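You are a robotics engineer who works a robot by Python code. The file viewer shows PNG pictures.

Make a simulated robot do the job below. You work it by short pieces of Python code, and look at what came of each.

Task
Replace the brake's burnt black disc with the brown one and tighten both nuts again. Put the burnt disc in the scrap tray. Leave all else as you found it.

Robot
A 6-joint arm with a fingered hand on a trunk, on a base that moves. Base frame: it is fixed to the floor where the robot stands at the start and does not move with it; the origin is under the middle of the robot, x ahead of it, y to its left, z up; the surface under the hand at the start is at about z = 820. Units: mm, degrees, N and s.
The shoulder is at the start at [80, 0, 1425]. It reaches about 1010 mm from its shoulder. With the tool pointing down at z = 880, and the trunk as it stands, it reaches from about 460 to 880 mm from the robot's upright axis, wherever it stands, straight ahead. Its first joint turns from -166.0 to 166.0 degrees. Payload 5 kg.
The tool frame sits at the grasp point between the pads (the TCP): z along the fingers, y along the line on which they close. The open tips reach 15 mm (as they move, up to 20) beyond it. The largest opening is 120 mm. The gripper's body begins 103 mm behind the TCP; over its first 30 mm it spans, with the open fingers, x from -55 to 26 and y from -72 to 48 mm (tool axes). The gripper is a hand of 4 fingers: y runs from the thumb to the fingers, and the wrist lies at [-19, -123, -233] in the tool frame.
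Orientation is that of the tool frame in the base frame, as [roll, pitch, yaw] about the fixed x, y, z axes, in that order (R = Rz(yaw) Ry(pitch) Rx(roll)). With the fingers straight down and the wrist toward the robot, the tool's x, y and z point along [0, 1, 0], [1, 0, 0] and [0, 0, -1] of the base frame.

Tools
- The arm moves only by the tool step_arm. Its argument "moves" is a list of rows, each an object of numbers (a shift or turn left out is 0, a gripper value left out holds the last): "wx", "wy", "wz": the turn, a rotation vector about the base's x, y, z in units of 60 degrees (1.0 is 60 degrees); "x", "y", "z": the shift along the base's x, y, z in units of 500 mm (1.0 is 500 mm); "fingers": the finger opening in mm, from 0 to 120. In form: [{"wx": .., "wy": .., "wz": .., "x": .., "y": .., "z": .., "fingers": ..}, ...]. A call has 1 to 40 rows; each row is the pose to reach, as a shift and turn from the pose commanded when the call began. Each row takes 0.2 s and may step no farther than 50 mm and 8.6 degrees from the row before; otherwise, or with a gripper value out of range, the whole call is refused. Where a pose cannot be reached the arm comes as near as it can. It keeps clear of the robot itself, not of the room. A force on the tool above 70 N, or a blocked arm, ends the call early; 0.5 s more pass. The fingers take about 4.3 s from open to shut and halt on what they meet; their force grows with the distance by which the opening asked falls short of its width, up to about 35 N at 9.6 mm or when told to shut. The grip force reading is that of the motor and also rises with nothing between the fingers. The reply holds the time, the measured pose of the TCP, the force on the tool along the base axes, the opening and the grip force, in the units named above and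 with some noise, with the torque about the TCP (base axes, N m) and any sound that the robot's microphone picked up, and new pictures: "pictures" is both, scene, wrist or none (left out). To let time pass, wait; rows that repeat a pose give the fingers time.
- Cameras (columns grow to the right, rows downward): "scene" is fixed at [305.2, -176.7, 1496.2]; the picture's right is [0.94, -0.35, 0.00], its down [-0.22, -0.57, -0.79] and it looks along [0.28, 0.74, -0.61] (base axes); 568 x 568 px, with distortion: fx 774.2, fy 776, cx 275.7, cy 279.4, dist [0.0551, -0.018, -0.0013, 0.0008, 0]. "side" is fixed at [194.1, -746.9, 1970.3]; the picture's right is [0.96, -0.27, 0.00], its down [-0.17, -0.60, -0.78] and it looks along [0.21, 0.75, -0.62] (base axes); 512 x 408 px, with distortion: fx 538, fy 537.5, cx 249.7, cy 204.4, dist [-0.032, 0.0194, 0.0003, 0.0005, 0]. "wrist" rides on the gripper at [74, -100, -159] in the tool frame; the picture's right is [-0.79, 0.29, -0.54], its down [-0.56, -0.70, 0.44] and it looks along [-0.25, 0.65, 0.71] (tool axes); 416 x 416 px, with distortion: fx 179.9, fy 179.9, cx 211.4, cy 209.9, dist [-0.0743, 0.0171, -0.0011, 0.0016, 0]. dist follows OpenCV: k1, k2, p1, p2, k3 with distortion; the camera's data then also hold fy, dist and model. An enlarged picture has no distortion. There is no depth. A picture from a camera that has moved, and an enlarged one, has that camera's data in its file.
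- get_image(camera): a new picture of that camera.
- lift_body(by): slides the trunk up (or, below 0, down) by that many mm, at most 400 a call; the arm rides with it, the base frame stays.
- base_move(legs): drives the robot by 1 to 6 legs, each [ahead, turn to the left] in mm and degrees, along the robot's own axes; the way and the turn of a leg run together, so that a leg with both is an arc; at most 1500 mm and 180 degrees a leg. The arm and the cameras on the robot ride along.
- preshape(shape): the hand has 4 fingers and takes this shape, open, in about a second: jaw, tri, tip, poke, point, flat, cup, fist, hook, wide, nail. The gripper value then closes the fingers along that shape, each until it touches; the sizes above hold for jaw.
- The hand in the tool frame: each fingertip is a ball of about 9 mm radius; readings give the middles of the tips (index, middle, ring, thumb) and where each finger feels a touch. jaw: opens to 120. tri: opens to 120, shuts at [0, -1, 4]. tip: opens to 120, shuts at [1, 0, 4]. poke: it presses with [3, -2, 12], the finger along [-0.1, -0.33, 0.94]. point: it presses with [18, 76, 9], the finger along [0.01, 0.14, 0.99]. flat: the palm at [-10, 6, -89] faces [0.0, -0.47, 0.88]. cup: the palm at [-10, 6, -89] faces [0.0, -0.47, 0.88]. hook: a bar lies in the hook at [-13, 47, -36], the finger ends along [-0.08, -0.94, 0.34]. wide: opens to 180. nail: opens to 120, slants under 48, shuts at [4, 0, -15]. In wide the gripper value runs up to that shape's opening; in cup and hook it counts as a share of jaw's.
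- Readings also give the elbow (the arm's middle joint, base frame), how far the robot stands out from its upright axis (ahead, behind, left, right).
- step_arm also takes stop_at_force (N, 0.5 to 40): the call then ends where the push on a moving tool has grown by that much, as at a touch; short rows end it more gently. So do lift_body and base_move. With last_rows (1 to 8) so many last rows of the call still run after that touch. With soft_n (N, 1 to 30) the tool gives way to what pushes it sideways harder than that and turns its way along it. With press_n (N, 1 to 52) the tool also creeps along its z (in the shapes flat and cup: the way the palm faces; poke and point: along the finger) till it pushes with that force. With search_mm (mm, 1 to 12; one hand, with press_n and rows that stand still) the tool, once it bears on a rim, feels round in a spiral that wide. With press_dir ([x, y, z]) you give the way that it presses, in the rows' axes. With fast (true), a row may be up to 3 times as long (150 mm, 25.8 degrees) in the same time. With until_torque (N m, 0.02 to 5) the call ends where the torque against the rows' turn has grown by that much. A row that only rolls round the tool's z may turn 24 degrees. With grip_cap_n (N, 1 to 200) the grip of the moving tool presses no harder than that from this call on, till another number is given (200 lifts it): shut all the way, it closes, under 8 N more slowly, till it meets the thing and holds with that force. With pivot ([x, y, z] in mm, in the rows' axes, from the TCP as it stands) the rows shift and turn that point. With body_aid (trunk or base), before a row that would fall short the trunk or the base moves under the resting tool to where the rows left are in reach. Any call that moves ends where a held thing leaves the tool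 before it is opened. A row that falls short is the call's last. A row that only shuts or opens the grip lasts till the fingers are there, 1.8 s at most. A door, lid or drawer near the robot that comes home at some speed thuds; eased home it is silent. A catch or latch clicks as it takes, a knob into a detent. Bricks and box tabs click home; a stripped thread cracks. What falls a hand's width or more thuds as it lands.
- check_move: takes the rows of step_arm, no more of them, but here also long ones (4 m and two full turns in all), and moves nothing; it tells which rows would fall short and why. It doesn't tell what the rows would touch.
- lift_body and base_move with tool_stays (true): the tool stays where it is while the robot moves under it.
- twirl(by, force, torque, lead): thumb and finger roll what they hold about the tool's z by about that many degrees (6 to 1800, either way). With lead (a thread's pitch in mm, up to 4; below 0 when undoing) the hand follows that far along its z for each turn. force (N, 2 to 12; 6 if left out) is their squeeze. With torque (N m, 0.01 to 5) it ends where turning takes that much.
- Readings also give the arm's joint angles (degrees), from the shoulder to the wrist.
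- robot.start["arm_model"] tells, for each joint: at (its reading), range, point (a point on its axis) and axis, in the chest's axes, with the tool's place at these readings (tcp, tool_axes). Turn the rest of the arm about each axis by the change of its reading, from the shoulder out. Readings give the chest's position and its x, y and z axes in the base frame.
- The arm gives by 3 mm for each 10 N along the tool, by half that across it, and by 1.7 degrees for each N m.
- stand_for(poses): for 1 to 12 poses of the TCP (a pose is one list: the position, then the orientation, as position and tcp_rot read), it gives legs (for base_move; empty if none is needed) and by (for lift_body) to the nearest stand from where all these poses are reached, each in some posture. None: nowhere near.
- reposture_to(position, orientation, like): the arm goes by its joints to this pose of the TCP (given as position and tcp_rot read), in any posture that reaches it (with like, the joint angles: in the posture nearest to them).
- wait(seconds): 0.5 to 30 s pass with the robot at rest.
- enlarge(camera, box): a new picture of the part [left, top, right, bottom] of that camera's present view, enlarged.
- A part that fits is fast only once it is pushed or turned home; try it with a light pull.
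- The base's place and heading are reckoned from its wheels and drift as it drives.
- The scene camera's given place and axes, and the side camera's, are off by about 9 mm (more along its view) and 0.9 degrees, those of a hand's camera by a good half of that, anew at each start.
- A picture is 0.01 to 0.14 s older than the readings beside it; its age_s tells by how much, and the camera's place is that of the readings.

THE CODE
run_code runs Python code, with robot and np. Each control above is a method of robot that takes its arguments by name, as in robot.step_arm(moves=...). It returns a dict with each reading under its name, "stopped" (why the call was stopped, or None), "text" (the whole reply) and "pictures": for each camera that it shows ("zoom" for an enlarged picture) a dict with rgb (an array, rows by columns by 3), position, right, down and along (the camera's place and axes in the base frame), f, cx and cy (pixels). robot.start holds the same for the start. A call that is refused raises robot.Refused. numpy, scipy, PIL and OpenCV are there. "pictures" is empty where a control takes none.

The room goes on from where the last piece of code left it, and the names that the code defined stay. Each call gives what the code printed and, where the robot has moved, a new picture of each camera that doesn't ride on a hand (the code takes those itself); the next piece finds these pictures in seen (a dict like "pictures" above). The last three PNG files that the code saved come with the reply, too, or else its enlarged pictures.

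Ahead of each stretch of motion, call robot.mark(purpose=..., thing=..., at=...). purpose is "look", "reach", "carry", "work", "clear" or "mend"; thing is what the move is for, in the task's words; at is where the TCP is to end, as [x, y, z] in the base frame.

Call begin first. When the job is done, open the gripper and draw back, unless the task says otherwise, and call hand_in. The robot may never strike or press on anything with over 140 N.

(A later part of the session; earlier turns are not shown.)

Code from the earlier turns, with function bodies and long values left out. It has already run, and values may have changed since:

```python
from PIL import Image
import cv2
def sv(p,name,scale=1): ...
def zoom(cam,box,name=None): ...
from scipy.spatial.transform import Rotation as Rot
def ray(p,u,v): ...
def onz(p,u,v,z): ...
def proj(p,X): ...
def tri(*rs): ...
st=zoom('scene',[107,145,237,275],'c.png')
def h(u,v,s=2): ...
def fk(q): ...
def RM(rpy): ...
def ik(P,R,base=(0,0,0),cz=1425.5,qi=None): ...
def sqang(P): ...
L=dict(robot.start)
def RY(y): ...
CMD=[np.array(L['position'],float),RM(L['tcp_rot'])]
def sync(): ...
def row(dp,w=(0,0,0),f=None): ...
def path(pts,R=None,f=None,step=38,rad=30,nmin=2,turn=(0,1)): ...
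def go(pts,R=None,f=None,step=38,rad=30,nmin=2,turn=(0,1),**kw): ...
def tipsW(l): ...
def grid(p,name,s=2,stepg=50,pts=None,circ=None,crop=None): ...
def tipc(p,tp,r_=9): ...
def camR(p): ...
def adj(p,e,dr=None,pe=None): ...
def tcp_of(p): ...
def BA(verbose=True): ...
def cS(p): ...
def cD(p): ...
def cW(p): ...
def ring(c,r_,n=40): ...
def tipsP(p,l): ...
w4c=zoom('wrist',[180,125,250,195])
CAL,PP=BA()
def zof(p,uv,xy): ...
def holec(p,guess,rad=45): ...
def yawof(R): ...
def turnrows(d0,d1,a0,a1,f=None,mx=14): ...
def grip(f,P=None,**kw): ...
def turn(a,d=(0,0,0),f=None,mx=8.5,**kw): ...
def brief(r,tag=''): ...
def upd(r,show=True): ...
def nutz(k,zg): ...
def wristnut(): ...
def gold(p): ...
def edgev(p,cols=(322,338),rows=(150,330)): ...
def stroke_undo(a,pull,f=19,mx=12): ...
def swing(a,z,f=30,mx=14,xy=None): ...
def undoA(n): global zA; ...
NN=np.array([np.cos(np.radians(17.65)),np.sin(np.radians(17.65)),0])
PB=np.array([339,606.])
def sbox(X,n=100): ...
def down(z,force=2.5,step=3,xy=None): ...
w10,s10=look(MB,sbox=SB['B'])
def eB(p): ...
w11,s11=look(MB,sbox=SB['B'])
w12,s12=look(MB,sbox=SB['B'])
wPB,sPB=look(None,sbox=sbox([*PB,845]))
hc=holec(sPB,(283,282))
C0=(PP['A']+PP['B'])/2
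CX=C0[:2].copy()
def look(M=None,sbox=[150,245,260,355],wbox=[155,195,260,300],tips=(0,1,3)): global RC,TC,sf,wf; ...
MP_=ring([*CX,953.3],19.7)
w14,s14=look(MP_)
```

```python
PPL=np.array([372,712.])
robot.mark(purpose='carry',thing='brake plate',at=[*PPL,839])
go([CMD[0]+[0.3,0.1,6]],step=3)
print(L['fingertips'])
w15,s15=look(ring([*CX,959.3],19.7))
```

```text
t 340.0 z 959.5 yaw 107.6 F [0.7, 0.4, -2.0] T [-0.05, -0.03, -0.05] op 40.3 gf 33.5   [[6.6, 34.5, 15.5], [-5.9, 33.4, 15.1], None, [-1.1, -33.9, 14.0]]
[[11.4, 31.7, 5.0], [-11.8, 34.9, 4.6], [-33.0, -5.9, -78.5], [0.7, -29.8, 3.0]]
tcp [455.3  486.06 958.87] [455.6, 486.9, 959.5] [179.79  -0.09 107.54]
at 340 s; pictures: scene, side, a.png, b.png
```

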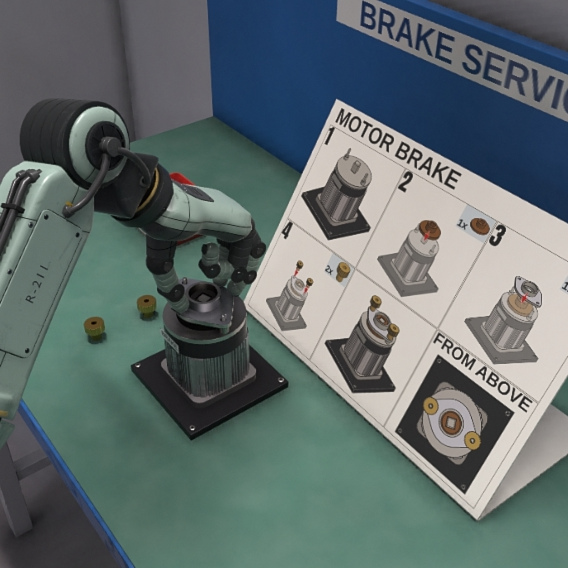

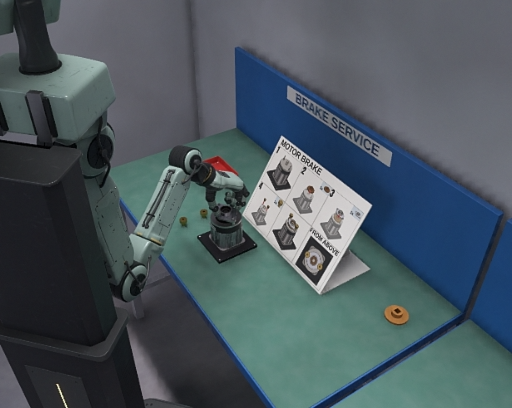

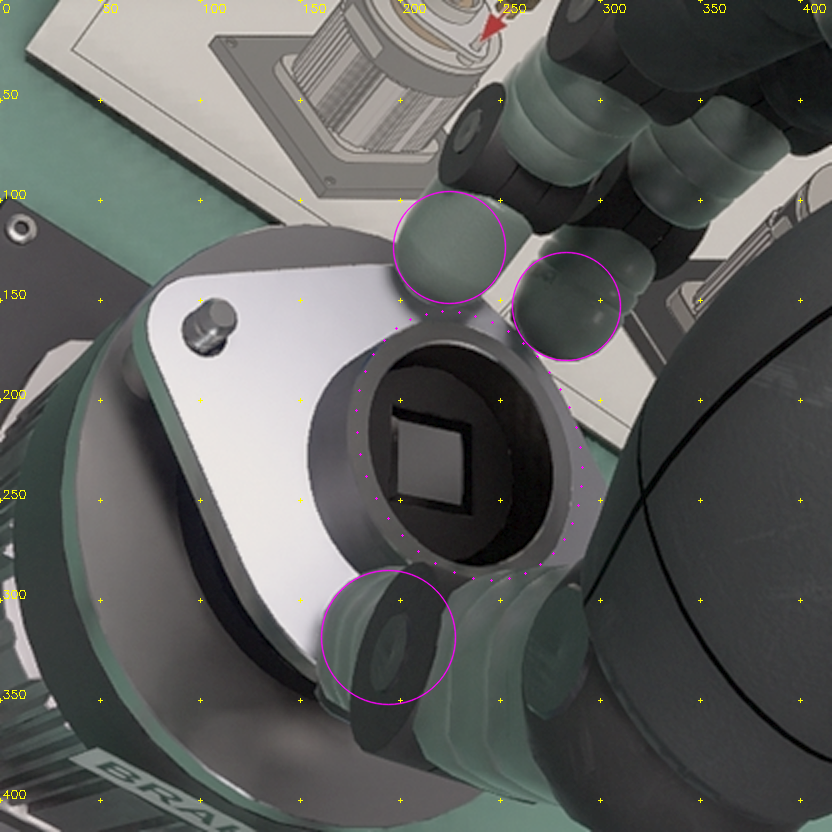

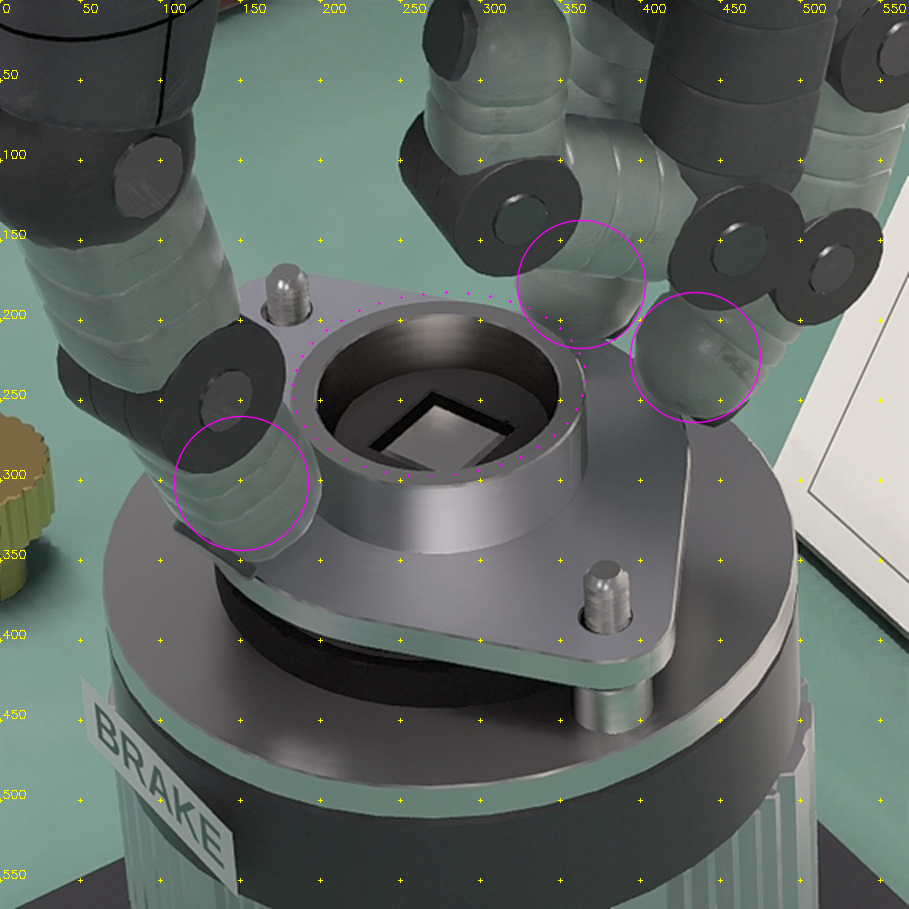

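```python
c=CMD[0].copy()
go([c+[0,0,12]],step=4)
assert L['opening']>39 and L['force'][2]>-5
go([c+[0,0,22],[415,595,975],[*PPL,905],[*PPL,847]],rad=40,step=24)
assert L['opening']>39
down(834,step=2.5,force=3)
w16,s16=look(ring([*PPL,837.5],19.7),sbox=sbox([*PPL,835],110))
sBD=zoom('scene',[155,255,250,350],'c.png')
```

```text
t 341.5 z 970.0 yaw 107.6 F [0.4, 0.0, -1.6] T [-0.01, 0.02, -0.04] op 39.9 gf 32.5   [[8.5, 32.9, 15.0], [-5.9, 32.8, 15.1], None, [-0.1, -34.6, 14.5]]
 t 345.0 z 842.8 yaw 107.6 F [-0.6, -0.1, -1.6] T [0.05, -0.03, -0.02] op 39.9 gf 32.7   [[7.0, 32.9, 15.5], [-6.6, 32.8, 14.6], None, [-0.4, -34.1, 14.6]]
 t 346.4 z 839.1 yaw 107.7 F [-0.7, 0.7, 0.6] T [-0.04, -0.03, 0.04] op 39.9 gf 32.9 stopped in row 4: the force on the tool changed by as much as was asked; the commanded pose now lies on the row's line, as far along as the tool got  [[8.5, 33.2, 14.4], [-5.5, 33.4, 14.9], None, [0.7, -34.3, 15.5]]
{'stopped in row 4': "the force on the tool changed by as much as was asked; the commanded pose now lies on the row's line, as far along as the tool got"}
tcp [372.01 713.78 839.69] [373.4, 714.3, 839.1] [179.75  -0.03 107.61]
at 346 s; pictures: scene, side, a.png, b.png, c.png
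```

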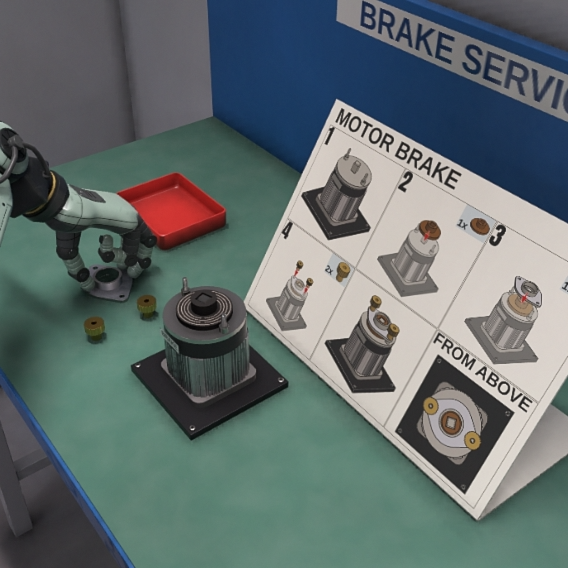

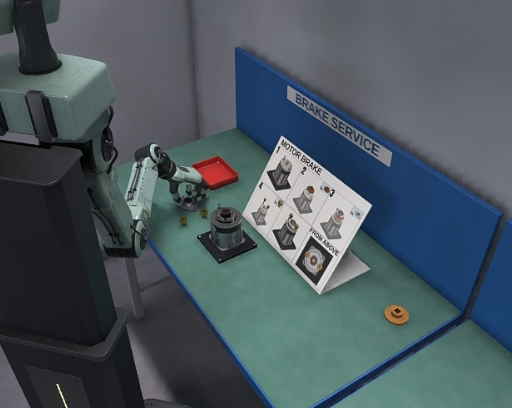

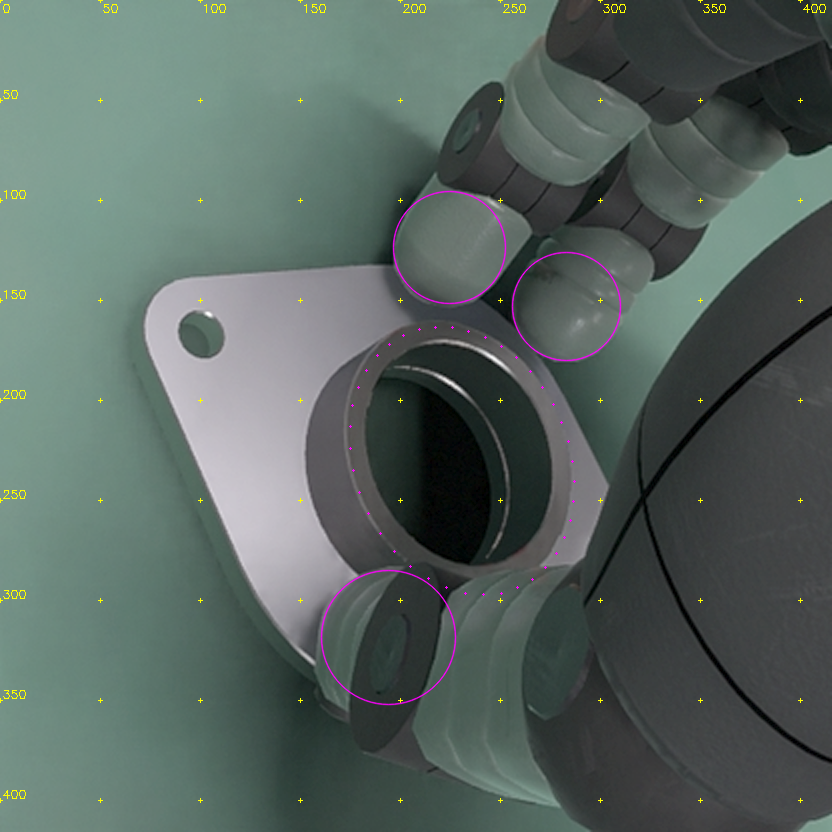

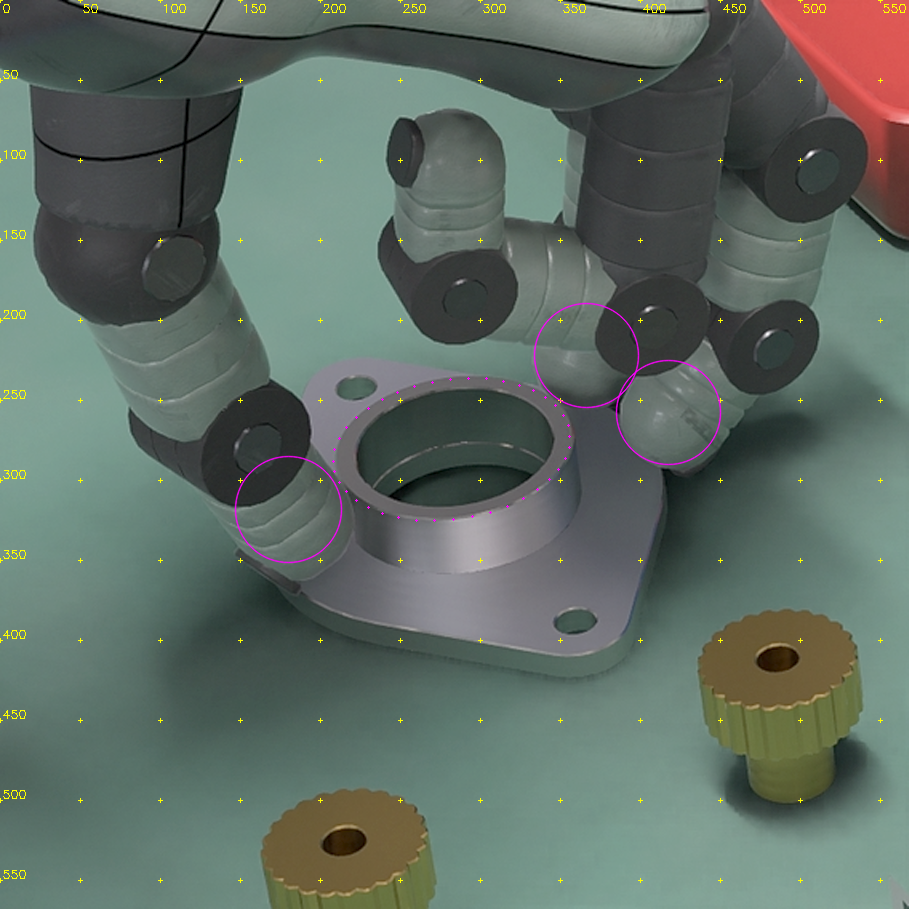

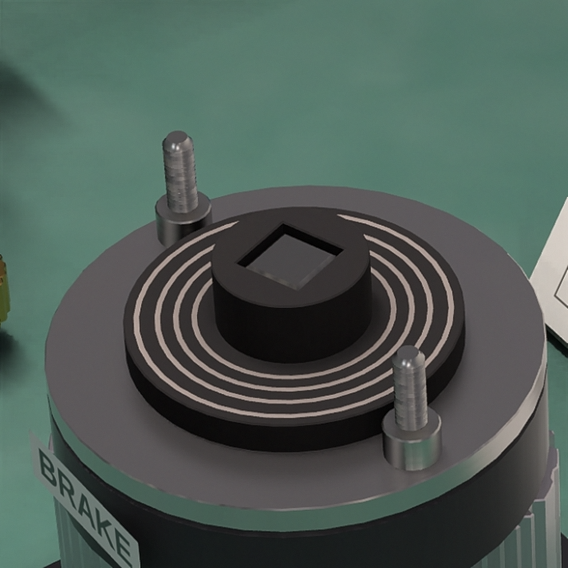

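```python
robot.mark(purpose='clear',thing='brake plate',at=[*PPL,839])
grip(54)
wPL2=zoom('wrist',[155,195,260,300]);sPL2=zoom('scene',sbox([*PPL,835],110));print(tcp_of(wPL2)[0],L['position'],L['fingertips'])
cmdPL2=CMD[0].copy()
c=cS(sBD)
print('hub top',zof(c,(290.5,257),CX),'stud A top',zof(c,(177,137),PP['A']),'stud B top',zof(c,(408,353),PP['B']))
sq=[onz(c,*q,949) for q in [(283,222.5),(344,251),(297,292),(236,261.5)]];print(sqang(sq))
Mm=np.r_[ring([*CX,949],14.5),ring([*CX,936.3],14.5),ring([*CX,936.3],31.8,80),ring([*CX,929.5],31.8,80),ring([*CX,929.5],47,80),sq]
grid(sBD,'a.png',s=1.8,pts=proj(c,Mm))
grid(sPL2,'b.png',s=1.6)
for p,qs in ((w10,[(68,234.5),(101.5,294),(46,329),(12,266.5)]),(w11,[(62,244),(95.5,303.5),(40,339),(6.5,276)]),(w12,[(144.5,78),(179,122),(143,152),(107.5,105)]),(w14,[(206.5,199.5),(244.5,206.5),(247,255.5),(205,249)])):
    print(sqang([onz(cW(p),*q,949) for q in qs]))
```

```text
t 347.4 z 838.9 yaw 107.5 F [0.27, -0.1, 0.09] T [0.0, 0.03, -0.02] op 54.0 gf 0.1   
[371.91 713.87 839.55] [373.3, 714.3, 838.9] [[10.8, 36.7, 5.2], [-12.0, 35.7, 5.3], [-33.6, -9.1, -66.0], [0.3, -37.4, 4.0]]
hub top [456.2  485.48 949.56] stud A top [444.11 523.43 953.31] stud B top [468.18 447.56 953.15]
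(np.float64(35.83252012318214), np.float64(14.616557289544614), array([456.3, 486.3, 949. ]))
(np.float64(37.87459923363182), np.float64(14.284928938101357), array([456.01, 485.32, 949.  ]))
(np.float64(37.756436385533014), np.float64(14.305023655888988), array([456.28, 485.59, 949.  ]))
(np.float64(37.57888991098014), np.float64(14.24667013703264), array([457.3 , 485.26, 949.  ]))
(np.float64(38.910970014483574), np.float64(14.492905076989272), array([456.13, 485.24, 949.  ]))
at 347 s; pictures: scene, side, a.png, b.png
```

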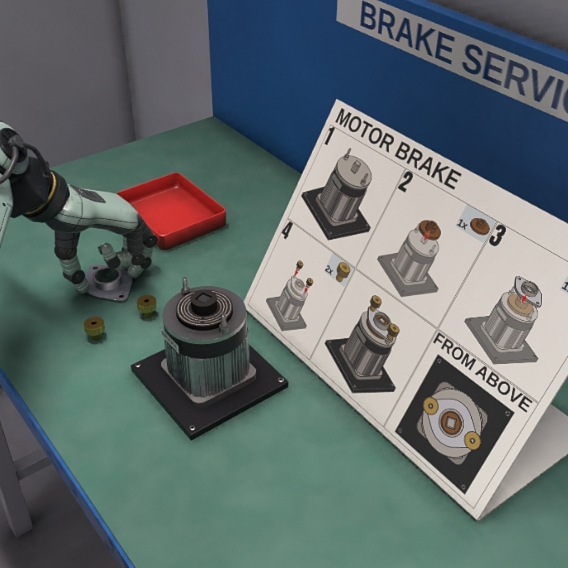

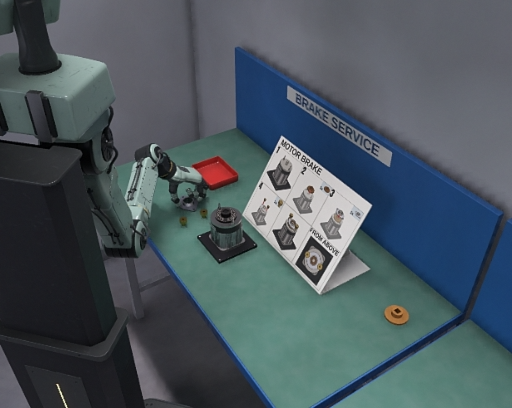

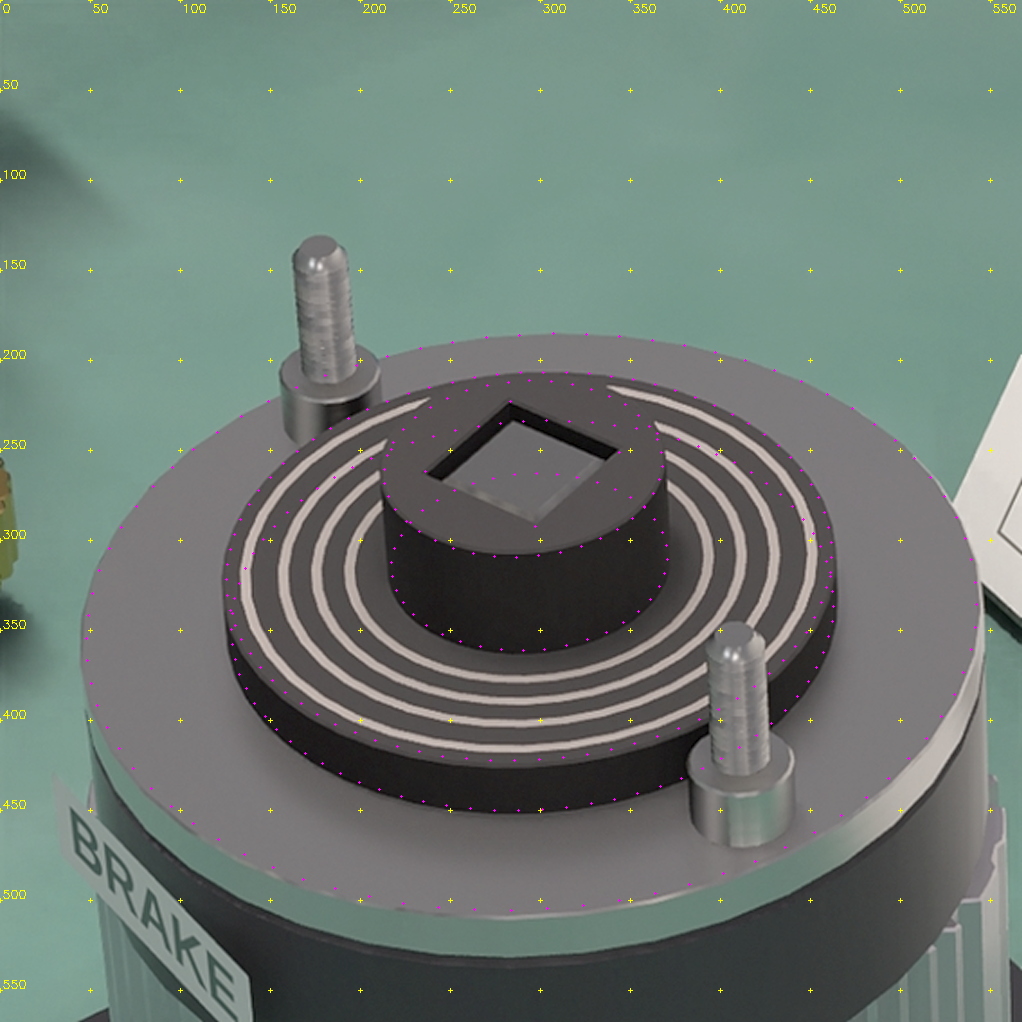

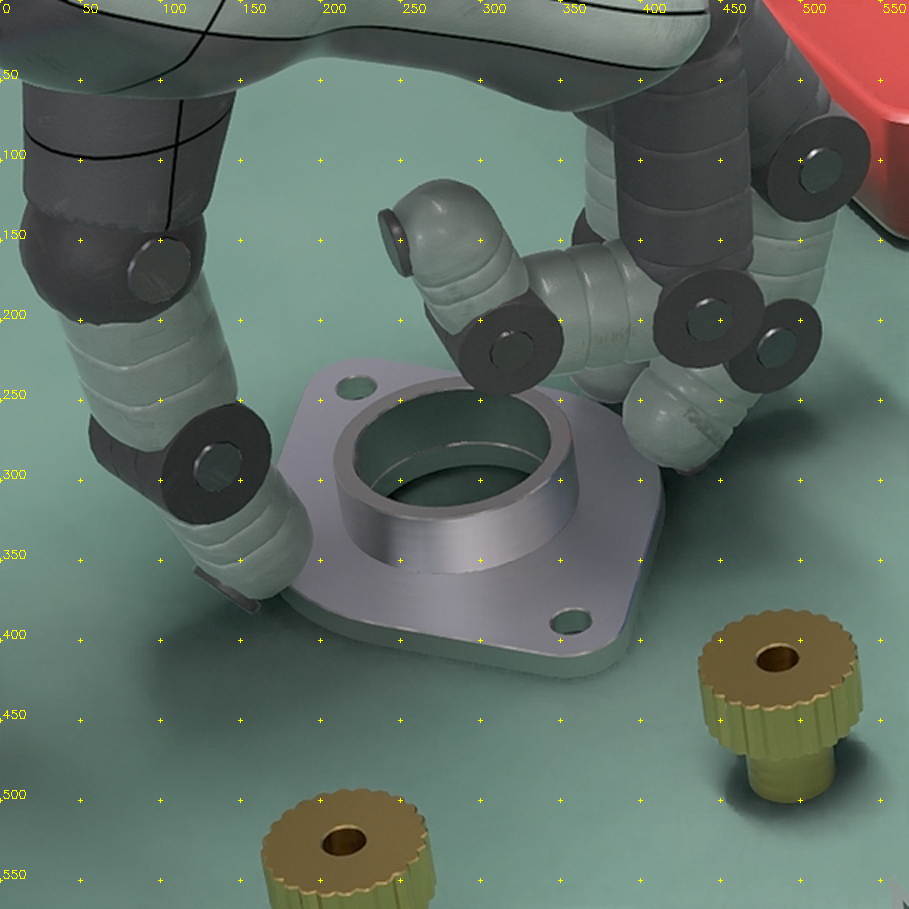

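```python
def go(pts,R=None,f=None,step=38,rad=30,nmin=2,turn=(0,1),f_from=0,**kw):
    rows=path(pts,R,f,step,rad,nmin,turn)
    for r_ in rows[:f_from]: r_.pop('fingers',None)
    r=upd(robot.step_arm(moves=rows,**kw))
    if R is not None: CMD[1]=R
    if r['stopped']:
        print('STOPPED',r['stopped']);CMD[0]=np.array(r['position'],float)
    else: CMD[0]=np.array(pts[-1],float)
    return r
robot.mark(purpose='reach',thing='burnt black disc',at=[*CX,952])
G=CX-0.9*NN[:2]-[0,0.6]
go([[*PPL,900],[420,590,985],[*G,985],[*G,960]],RY(107.6),f=35,f_from=4,rad=40)
down(948,force=2,step=2.5)
print(L['fingertips'])
MH=ring([*CX,949.4],14.6)
w17,s17=look(MH)
```

```text
t 350.1 z 961.4 yaw 107.5 F [0.2, 0.3, 1.8] T [-0.03, -0.01, 0.03] op 35.4 gf 0.2   
 t 351.8 z 950.2 yaw 107.5 F [-0.4, 0.2, 0.0] T [0.0, -0.03, -0.03] op 35.3 gf 0.1 stopped in row 5: the force on the tool changed by as much as was asked; the commanded pose now lies on the row's line, as far along as the tool got  
{'stopped in row 5': "the force on the tool changed by as much as was asked; the commanded pose now lies on the row's line, as far along as the tool got"}
[[11.2, 25.8, 5.1], [-10.7, 26.0, 3.7], [-33.6, -7.8, -65.6], [0.1, -28.3, 3.0]]
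tcp [455.39 483.61 949.75] [456.5, 487.5, 950.2] [179.86  -0.   107.7 ]
at 352 s; pictures: scene, side, a.png, b.png
```

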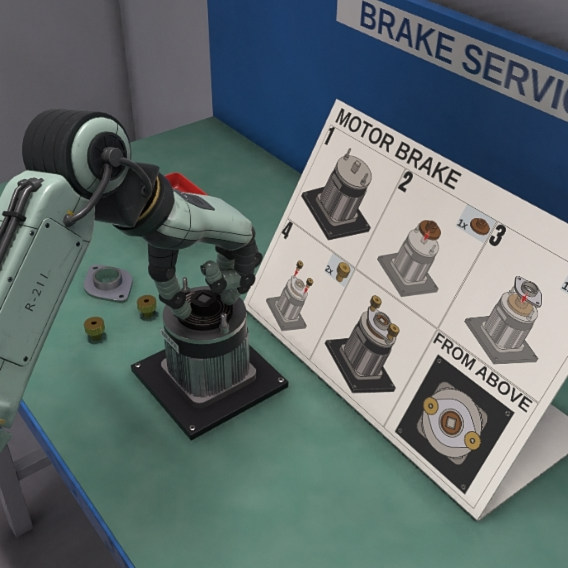

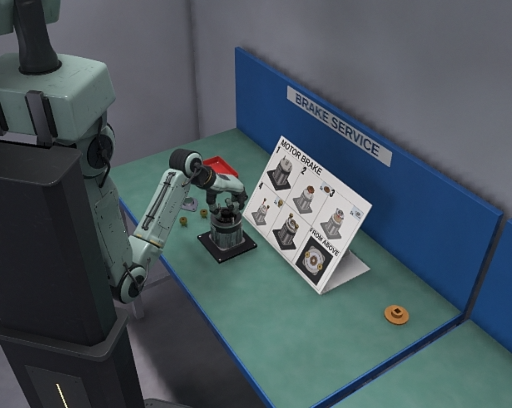

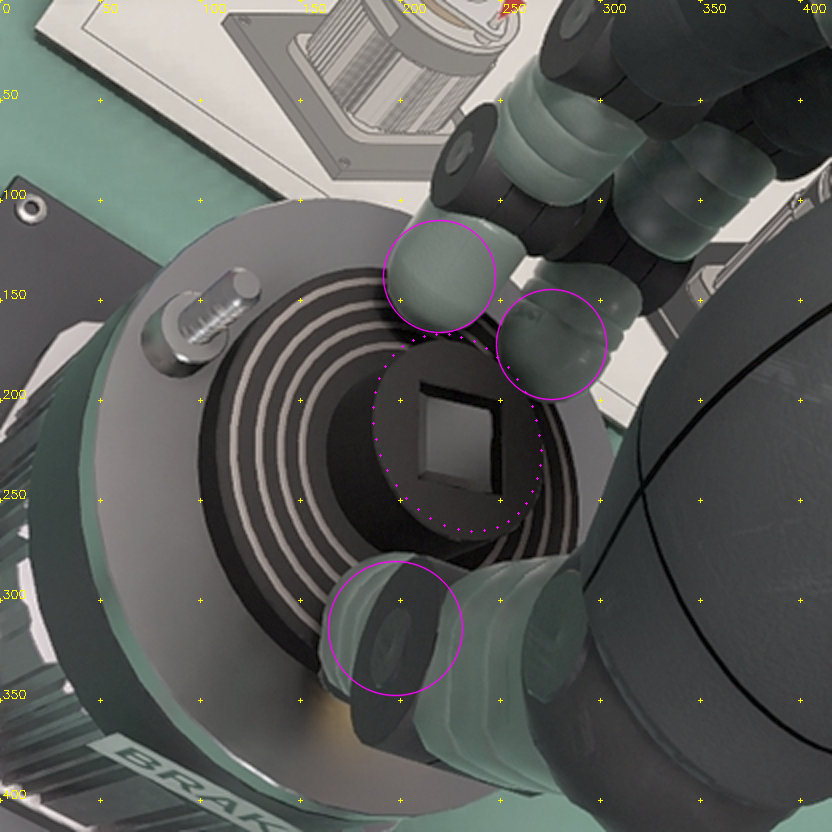

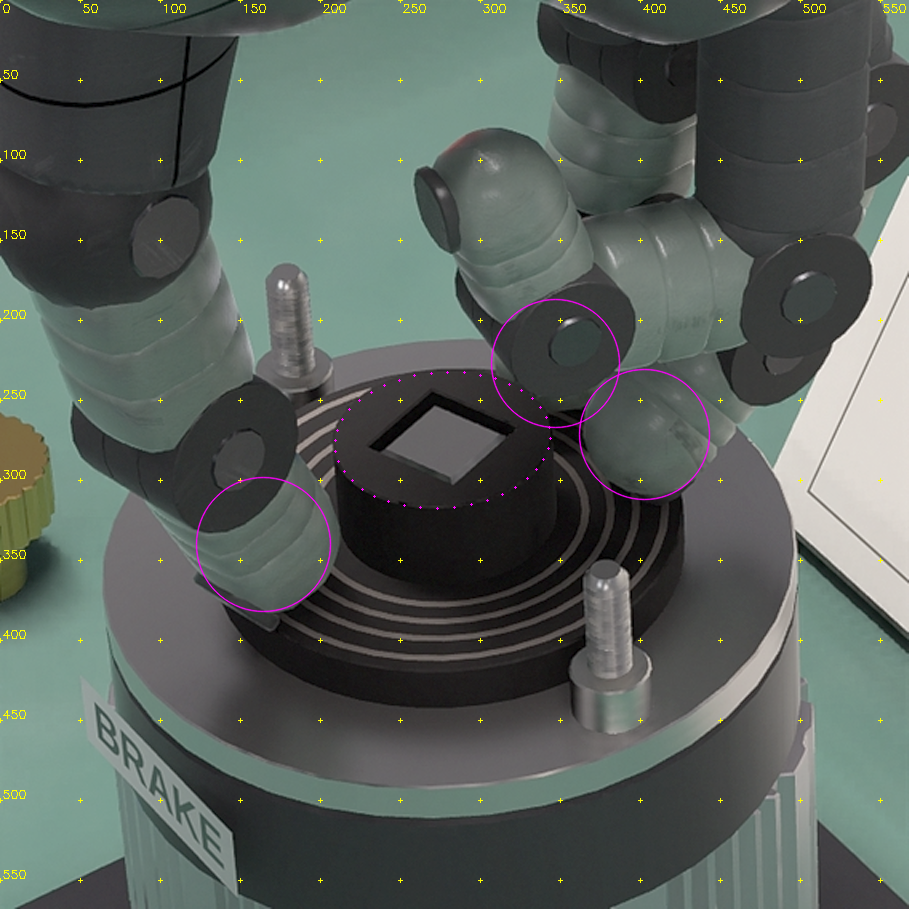

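```python
grip(19,CMD[0]+[-0.4,-0.1,1.2]);print(L['fingertips']);cmdBD=CMD[0].copy()
w18,s18=look(MH)
```

```text
t 353.3 z 950.7 yaw 107.7 F [0.2, 1.3, 0.0] T [0.0, -0.02, 0.0] op 21.1 gf 14.7   [[8.2, 13.7, 4.5], [-9.2, 13.0, 4.7], None, [1.2, -12.6, 3.2]]
[[11.0, 19.2, 4.6], [-11.8, 18.5, 3.6], [-32.7, -8.0, -71.8], [-0.3, -20.7, 2.8]]
tcp [455.62 487.   950.77] [456.0, 486.0, 950.7] [179.69  -0.06 107.7 ]
at 353 s; pictures: scene, side, a.png, b.png
```

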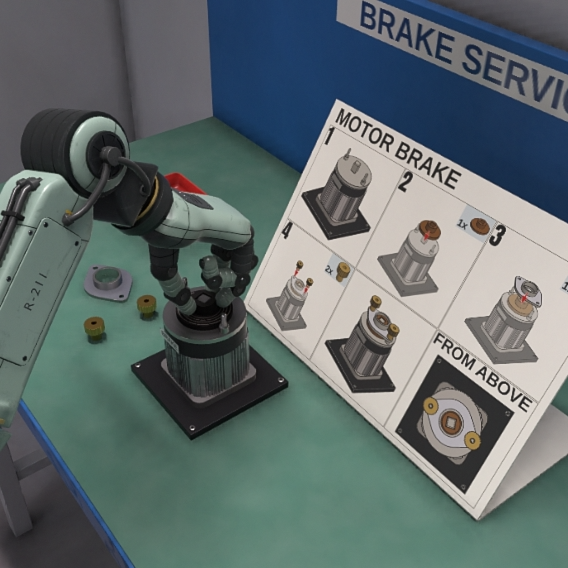

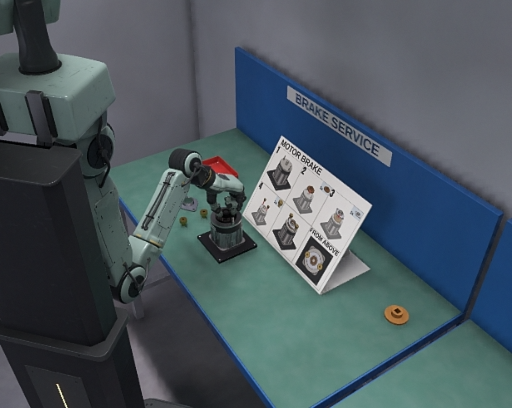

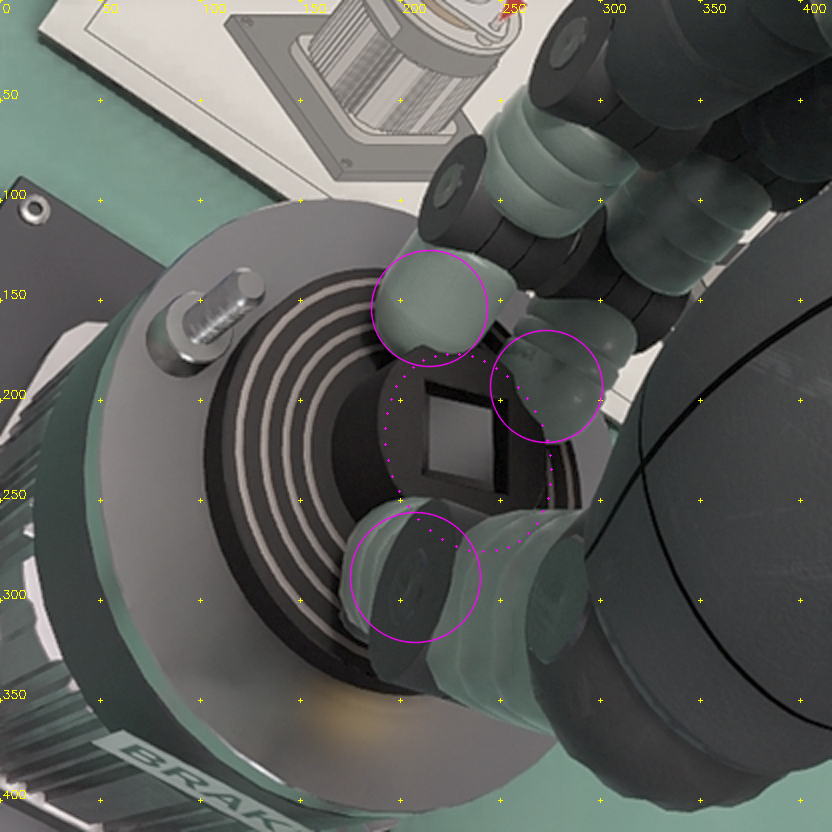

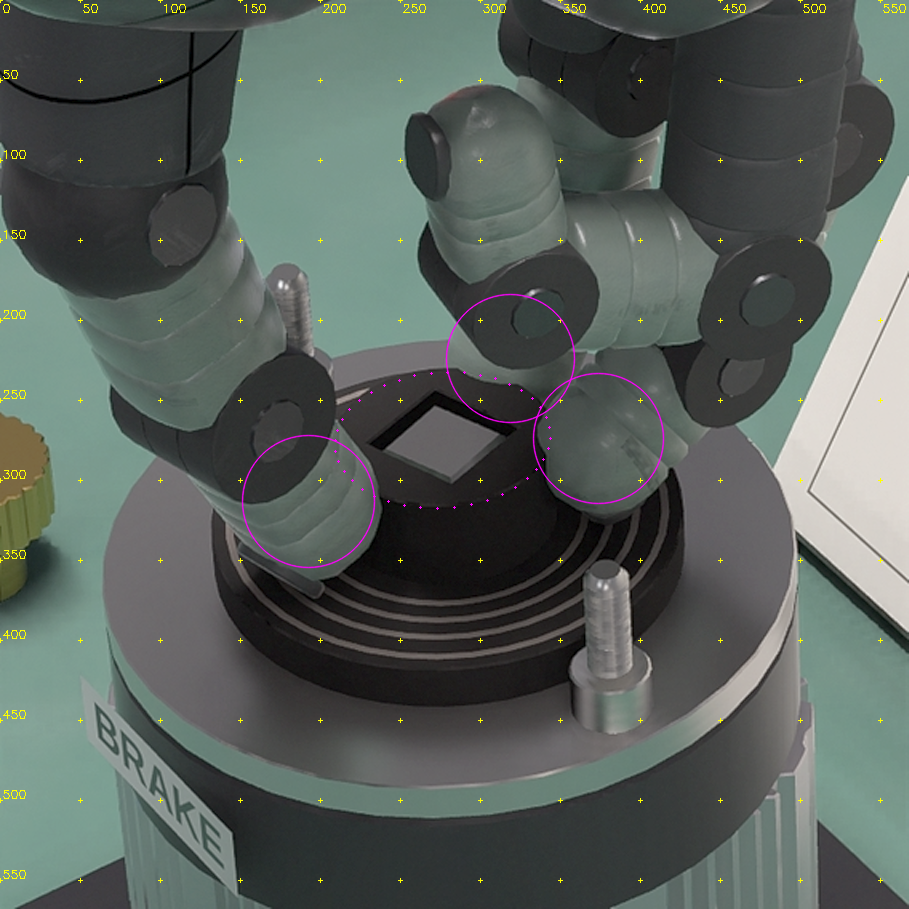

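```python
tc=[onz(cS(st),*q,849) for q in [(36,213),(302,121),(519,284),(238,395)]]
tw=[onz(cW(w4c),*q,849) for q in [(118,58),(300,138),(353,359),(151,303)]]
print(np.array(tc),np.array(tw));TR=np.mean(tc+tw,0)[:2];print(TR)
robot.mark(purpose='carry',thing='burnt black disc',at=[*TR,846])
go([CMD[0]+[0,0,22]],step=4.5,stop_at_force=10)
w19,s19=look(ring([*CX,949.4+22],14.6))
```

```text
[[419.65 903.28 849.  ]
 [526.72 936.21 849.  ]
 [572.25 800.68 849.  ]
 [463.19 765.71 849.  ]] [[422.12 902.65 849.  ]
 [530.1  937.29 849.  ]
 [573.52 800.52 849.  ]
 [465.49 763.15 849.  ]]
[496.63 851.19]
 t 355.0 z 973.8 yaw 107.6 F [0.1, -0.1, -1.3] T [-0.02, -0.03, -0.05] op 22.0 gf 10.5   [[8.6, 13.9, 5.0], [-8.6, 13.1, 4.2], None, [0.3, -13.3, 2.3]]
tcp [455.73 485.16 972.68] [455.7, 486.1, 973.8] [179.87   0.03 107.59]
at 355 s; pictures: scene, side, a.png, b.png
```

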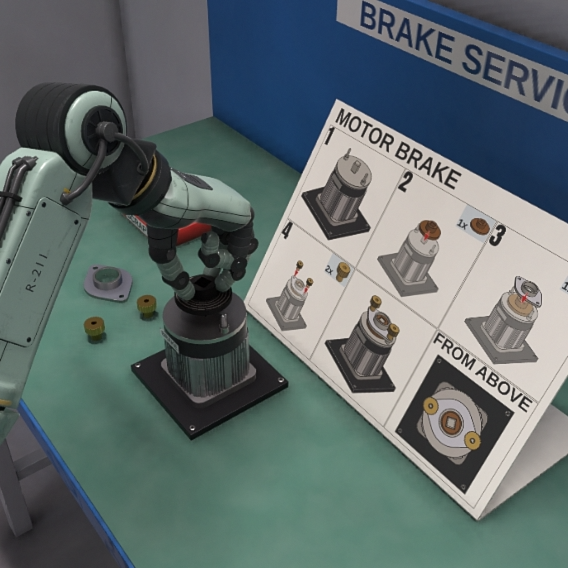

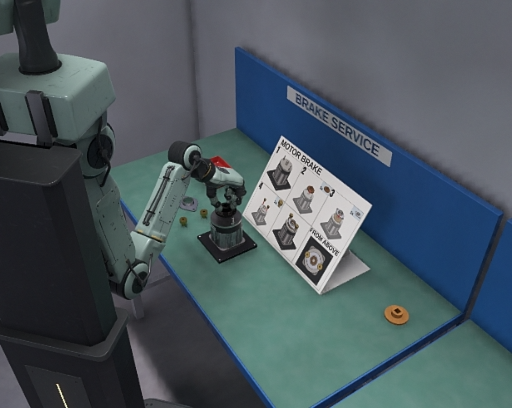

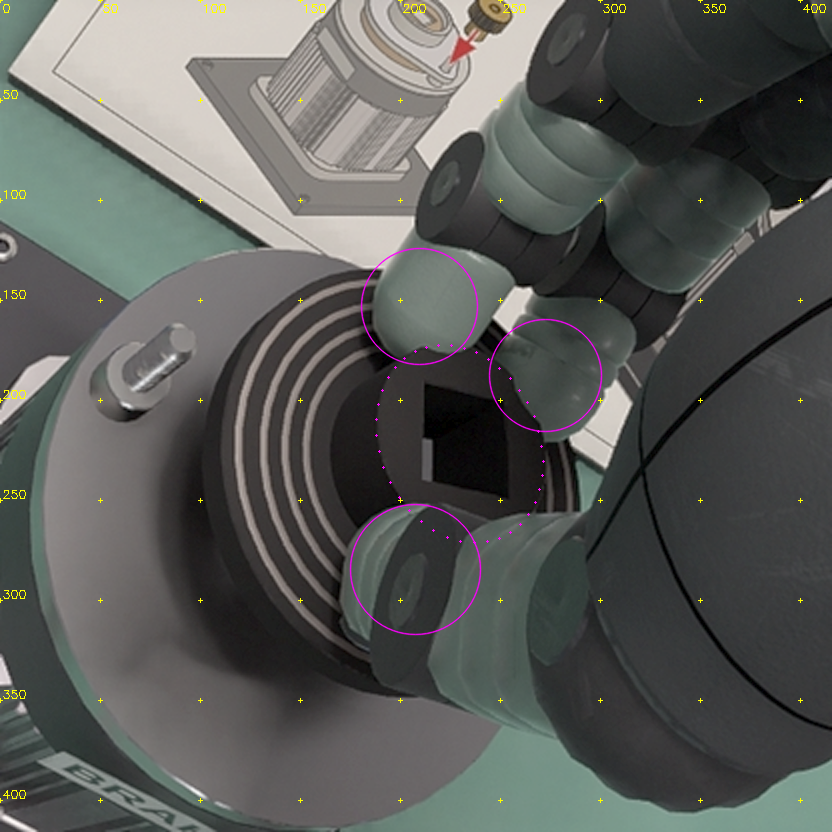

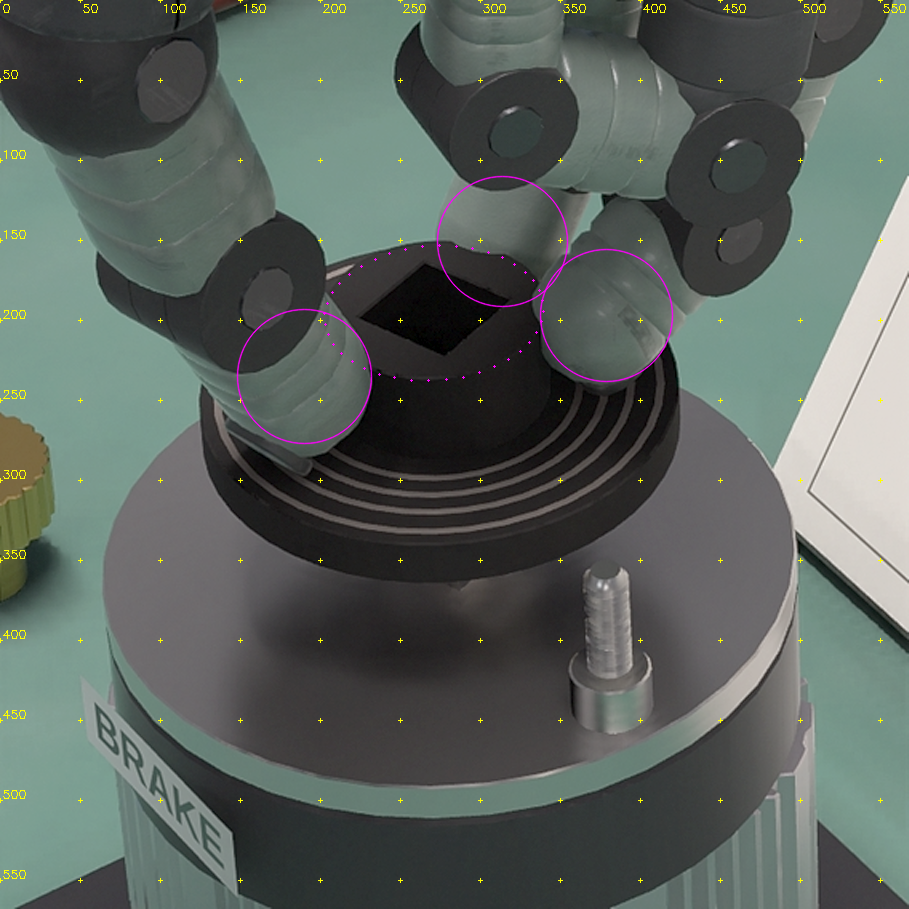

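```python
TRP=np.array([498,843.])
c=CMD[0].copy()
pts=[c+[0,0,22],[*TRP,945],[*TRP,853]]
t=robot.check_move(moves=path(pts[:-1]+[[*TRP,842]],RY(140),rad=50,step=34,turn=(0.1,0.85)))['text'];print(t)
assert 'every row is in reach' in t
go(pts,RY(140),f=16,rad=50,step=34,turn=(0.1,0.85))
down(840,force=2.5,step=2.5)
w20,s20=look(ring([*TRP,844],14.6),sbox=sbox([*TRP,845],140))
sSH=zoom('scene',[155,255,250,350],'c.png')
```

```text
every row is in reach
fingertips at the last pose, as now bent (base frame): [[501.0, 868.0, 837.0], [520.0, 853.0, 838.0], [520.0, 820.0, 919.0], [485.0, 829.0, 839.0]]
 t 358.7 z 853.5 yaw 140.0 F [0.4, 0.4, -1.2] T [-0.03, 0.01, 0.0] op 19.8 gf 13.6   [[8.2, 12.7, 4.8], [-8.4, 13.3, 3.9], None, [0.9, -12.7, 2.5]]
 t 360.3 z 847.7 yaw 140.0 F [0.0, -0.2, 1.4] T [0.0, -0.01, 0.02] op 20.1 gf 13.8 stopped in row 6: the force on the tool changed by as much as was asked; the commanded pose now lies on the row's line, as far along as the tool got  [[7.8, 13.1, 4.7], [-9.2, 13.2, 5.0], None, [1.0, -13.5, 2.7]]
{'stopped in row 6': "the force on the tool changed by as much as was asked; the commanded pose now lies on the row's line, as far along as the tool got"}
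tcp [498.63 843.06 847.72] [498.6, 843.9, 847.7] [179.65   0.16 139.99]
at 360 s; pictures: scene, side, a.png, b.png, c.png
```

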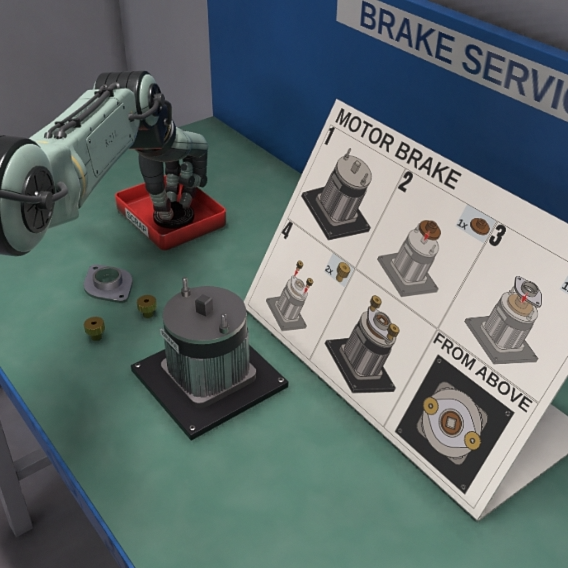

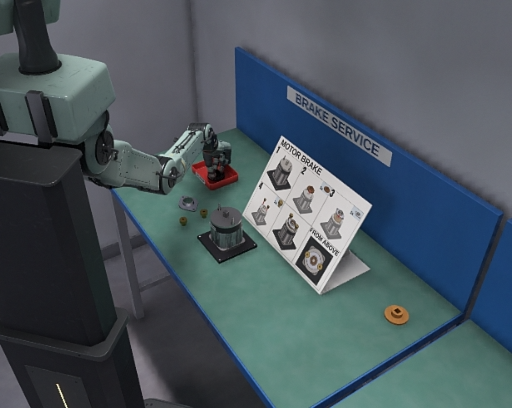

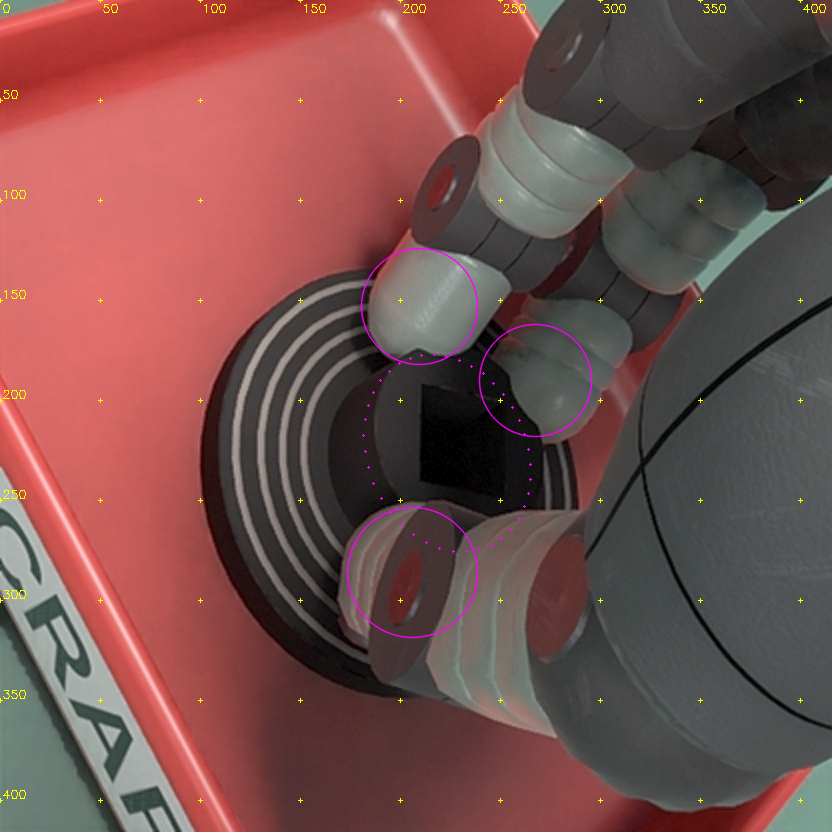

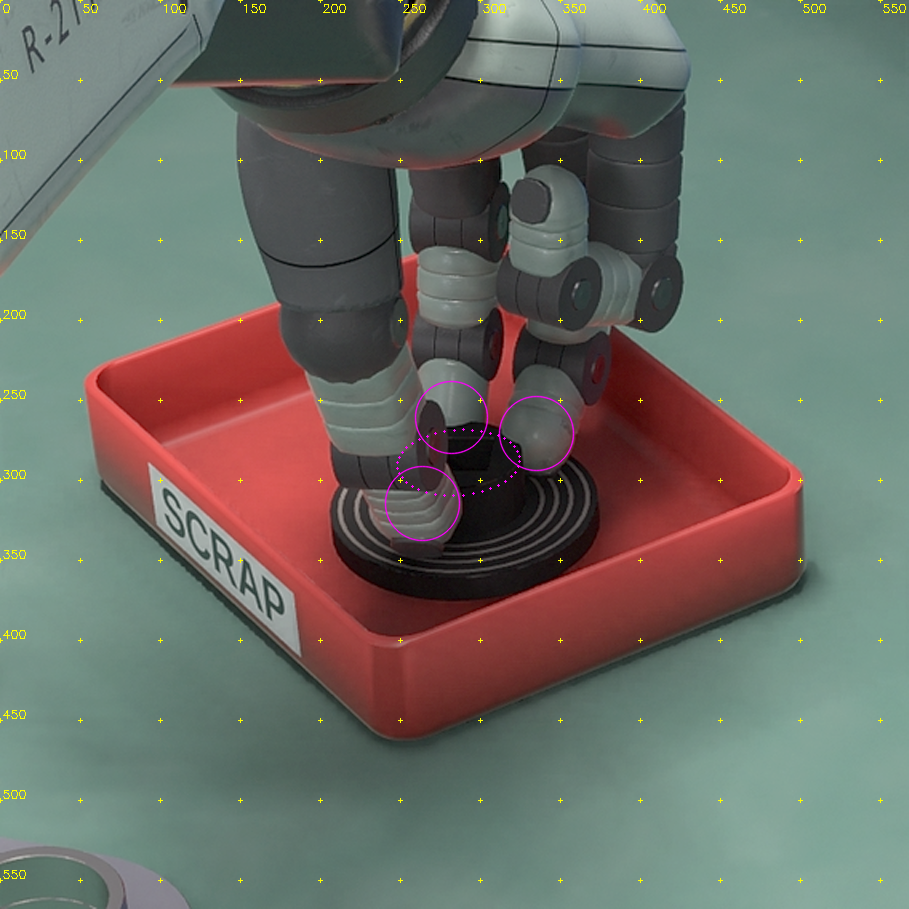

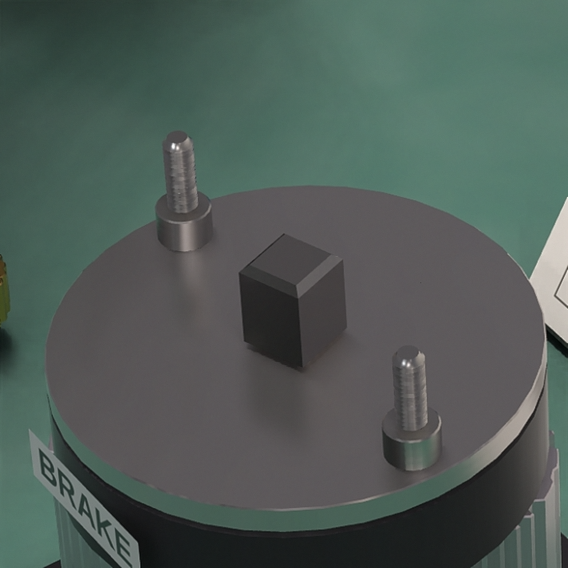

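```python
sSH=zoom('scene',[158,258,252,352]);
def crop(p,box,name,s=6,pts=None):
    a=p['rgb'][box[1]:box[3],box[0]:box[2]]
    im=cv2.resize(a,None,fx=s,fy=s,interpolation=cv2.INTER_CUBIC).astype(float)
    lo,hi=np.percentile(im,0.5),np.percentile(im,99.5);im=(255*np.clip((im-lo)/(hi-lo),0,1)**0.8).astype(np.uint8)
    T=lambda u:int(round((u+.5)*s-.5))
    for u in range(-(-box[0]//10)*10,box[2],10):
        cv2.putText(im,str(u),(T(u-box[0])-10,10),0,0.33,(255,255,0),1)
        for v in range(-(-box[1]//10)*10,box[3],10): cv2.drawMarker(im,(T(u-box[0]),T(v-box[1])),(255,255,0),cv2.MARKER_CROSS,3,1)
    for v in range(-(-box[1]//10)*10,box[3],10): cv2.putText(im,str(v),(0,T(v-box[1])+3),0,0.33,(255,255,0),1)
    if pts is not None:
        for u,v in np.atleast_2d(pts): cv2.circle(im,(T(u-box[0]),T(v-box[1])),2,(255,0,255),-1)
    Image.fromarray(im).save(name)
def square(c,s_,a,n=1):
    K=[np.array([c[0]+s_/2**.5*np.cos(np.radians(a+45+90*i)),c[1]+s_/2**.5*np.sin(np.radians(a+45+90*i)),c[2]]) for i in range(5)]
    return np.array([K[i]+(K[i+1]-K[i])*t/n for i in range(4) for t in range(n)])
crop(sSH,[200,205,355,365],'a.png',pts=proj(cS(sSH),np.r_[square([*CX,947.4],11,37,4),square([*CX,946.2],13.6,37,4),square([*CX,929.4],13.6,37,4)]))
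dBR=zoom('side',[364,288,430,341]);print(dBR['rgb'].shape,dBR['f'])
crop(dBR,[165,130,345,290],'b.png',s=5)
```

```text
(410, 512, 3) 4117.0
at 360 s; pictures: a.png, b.png
```

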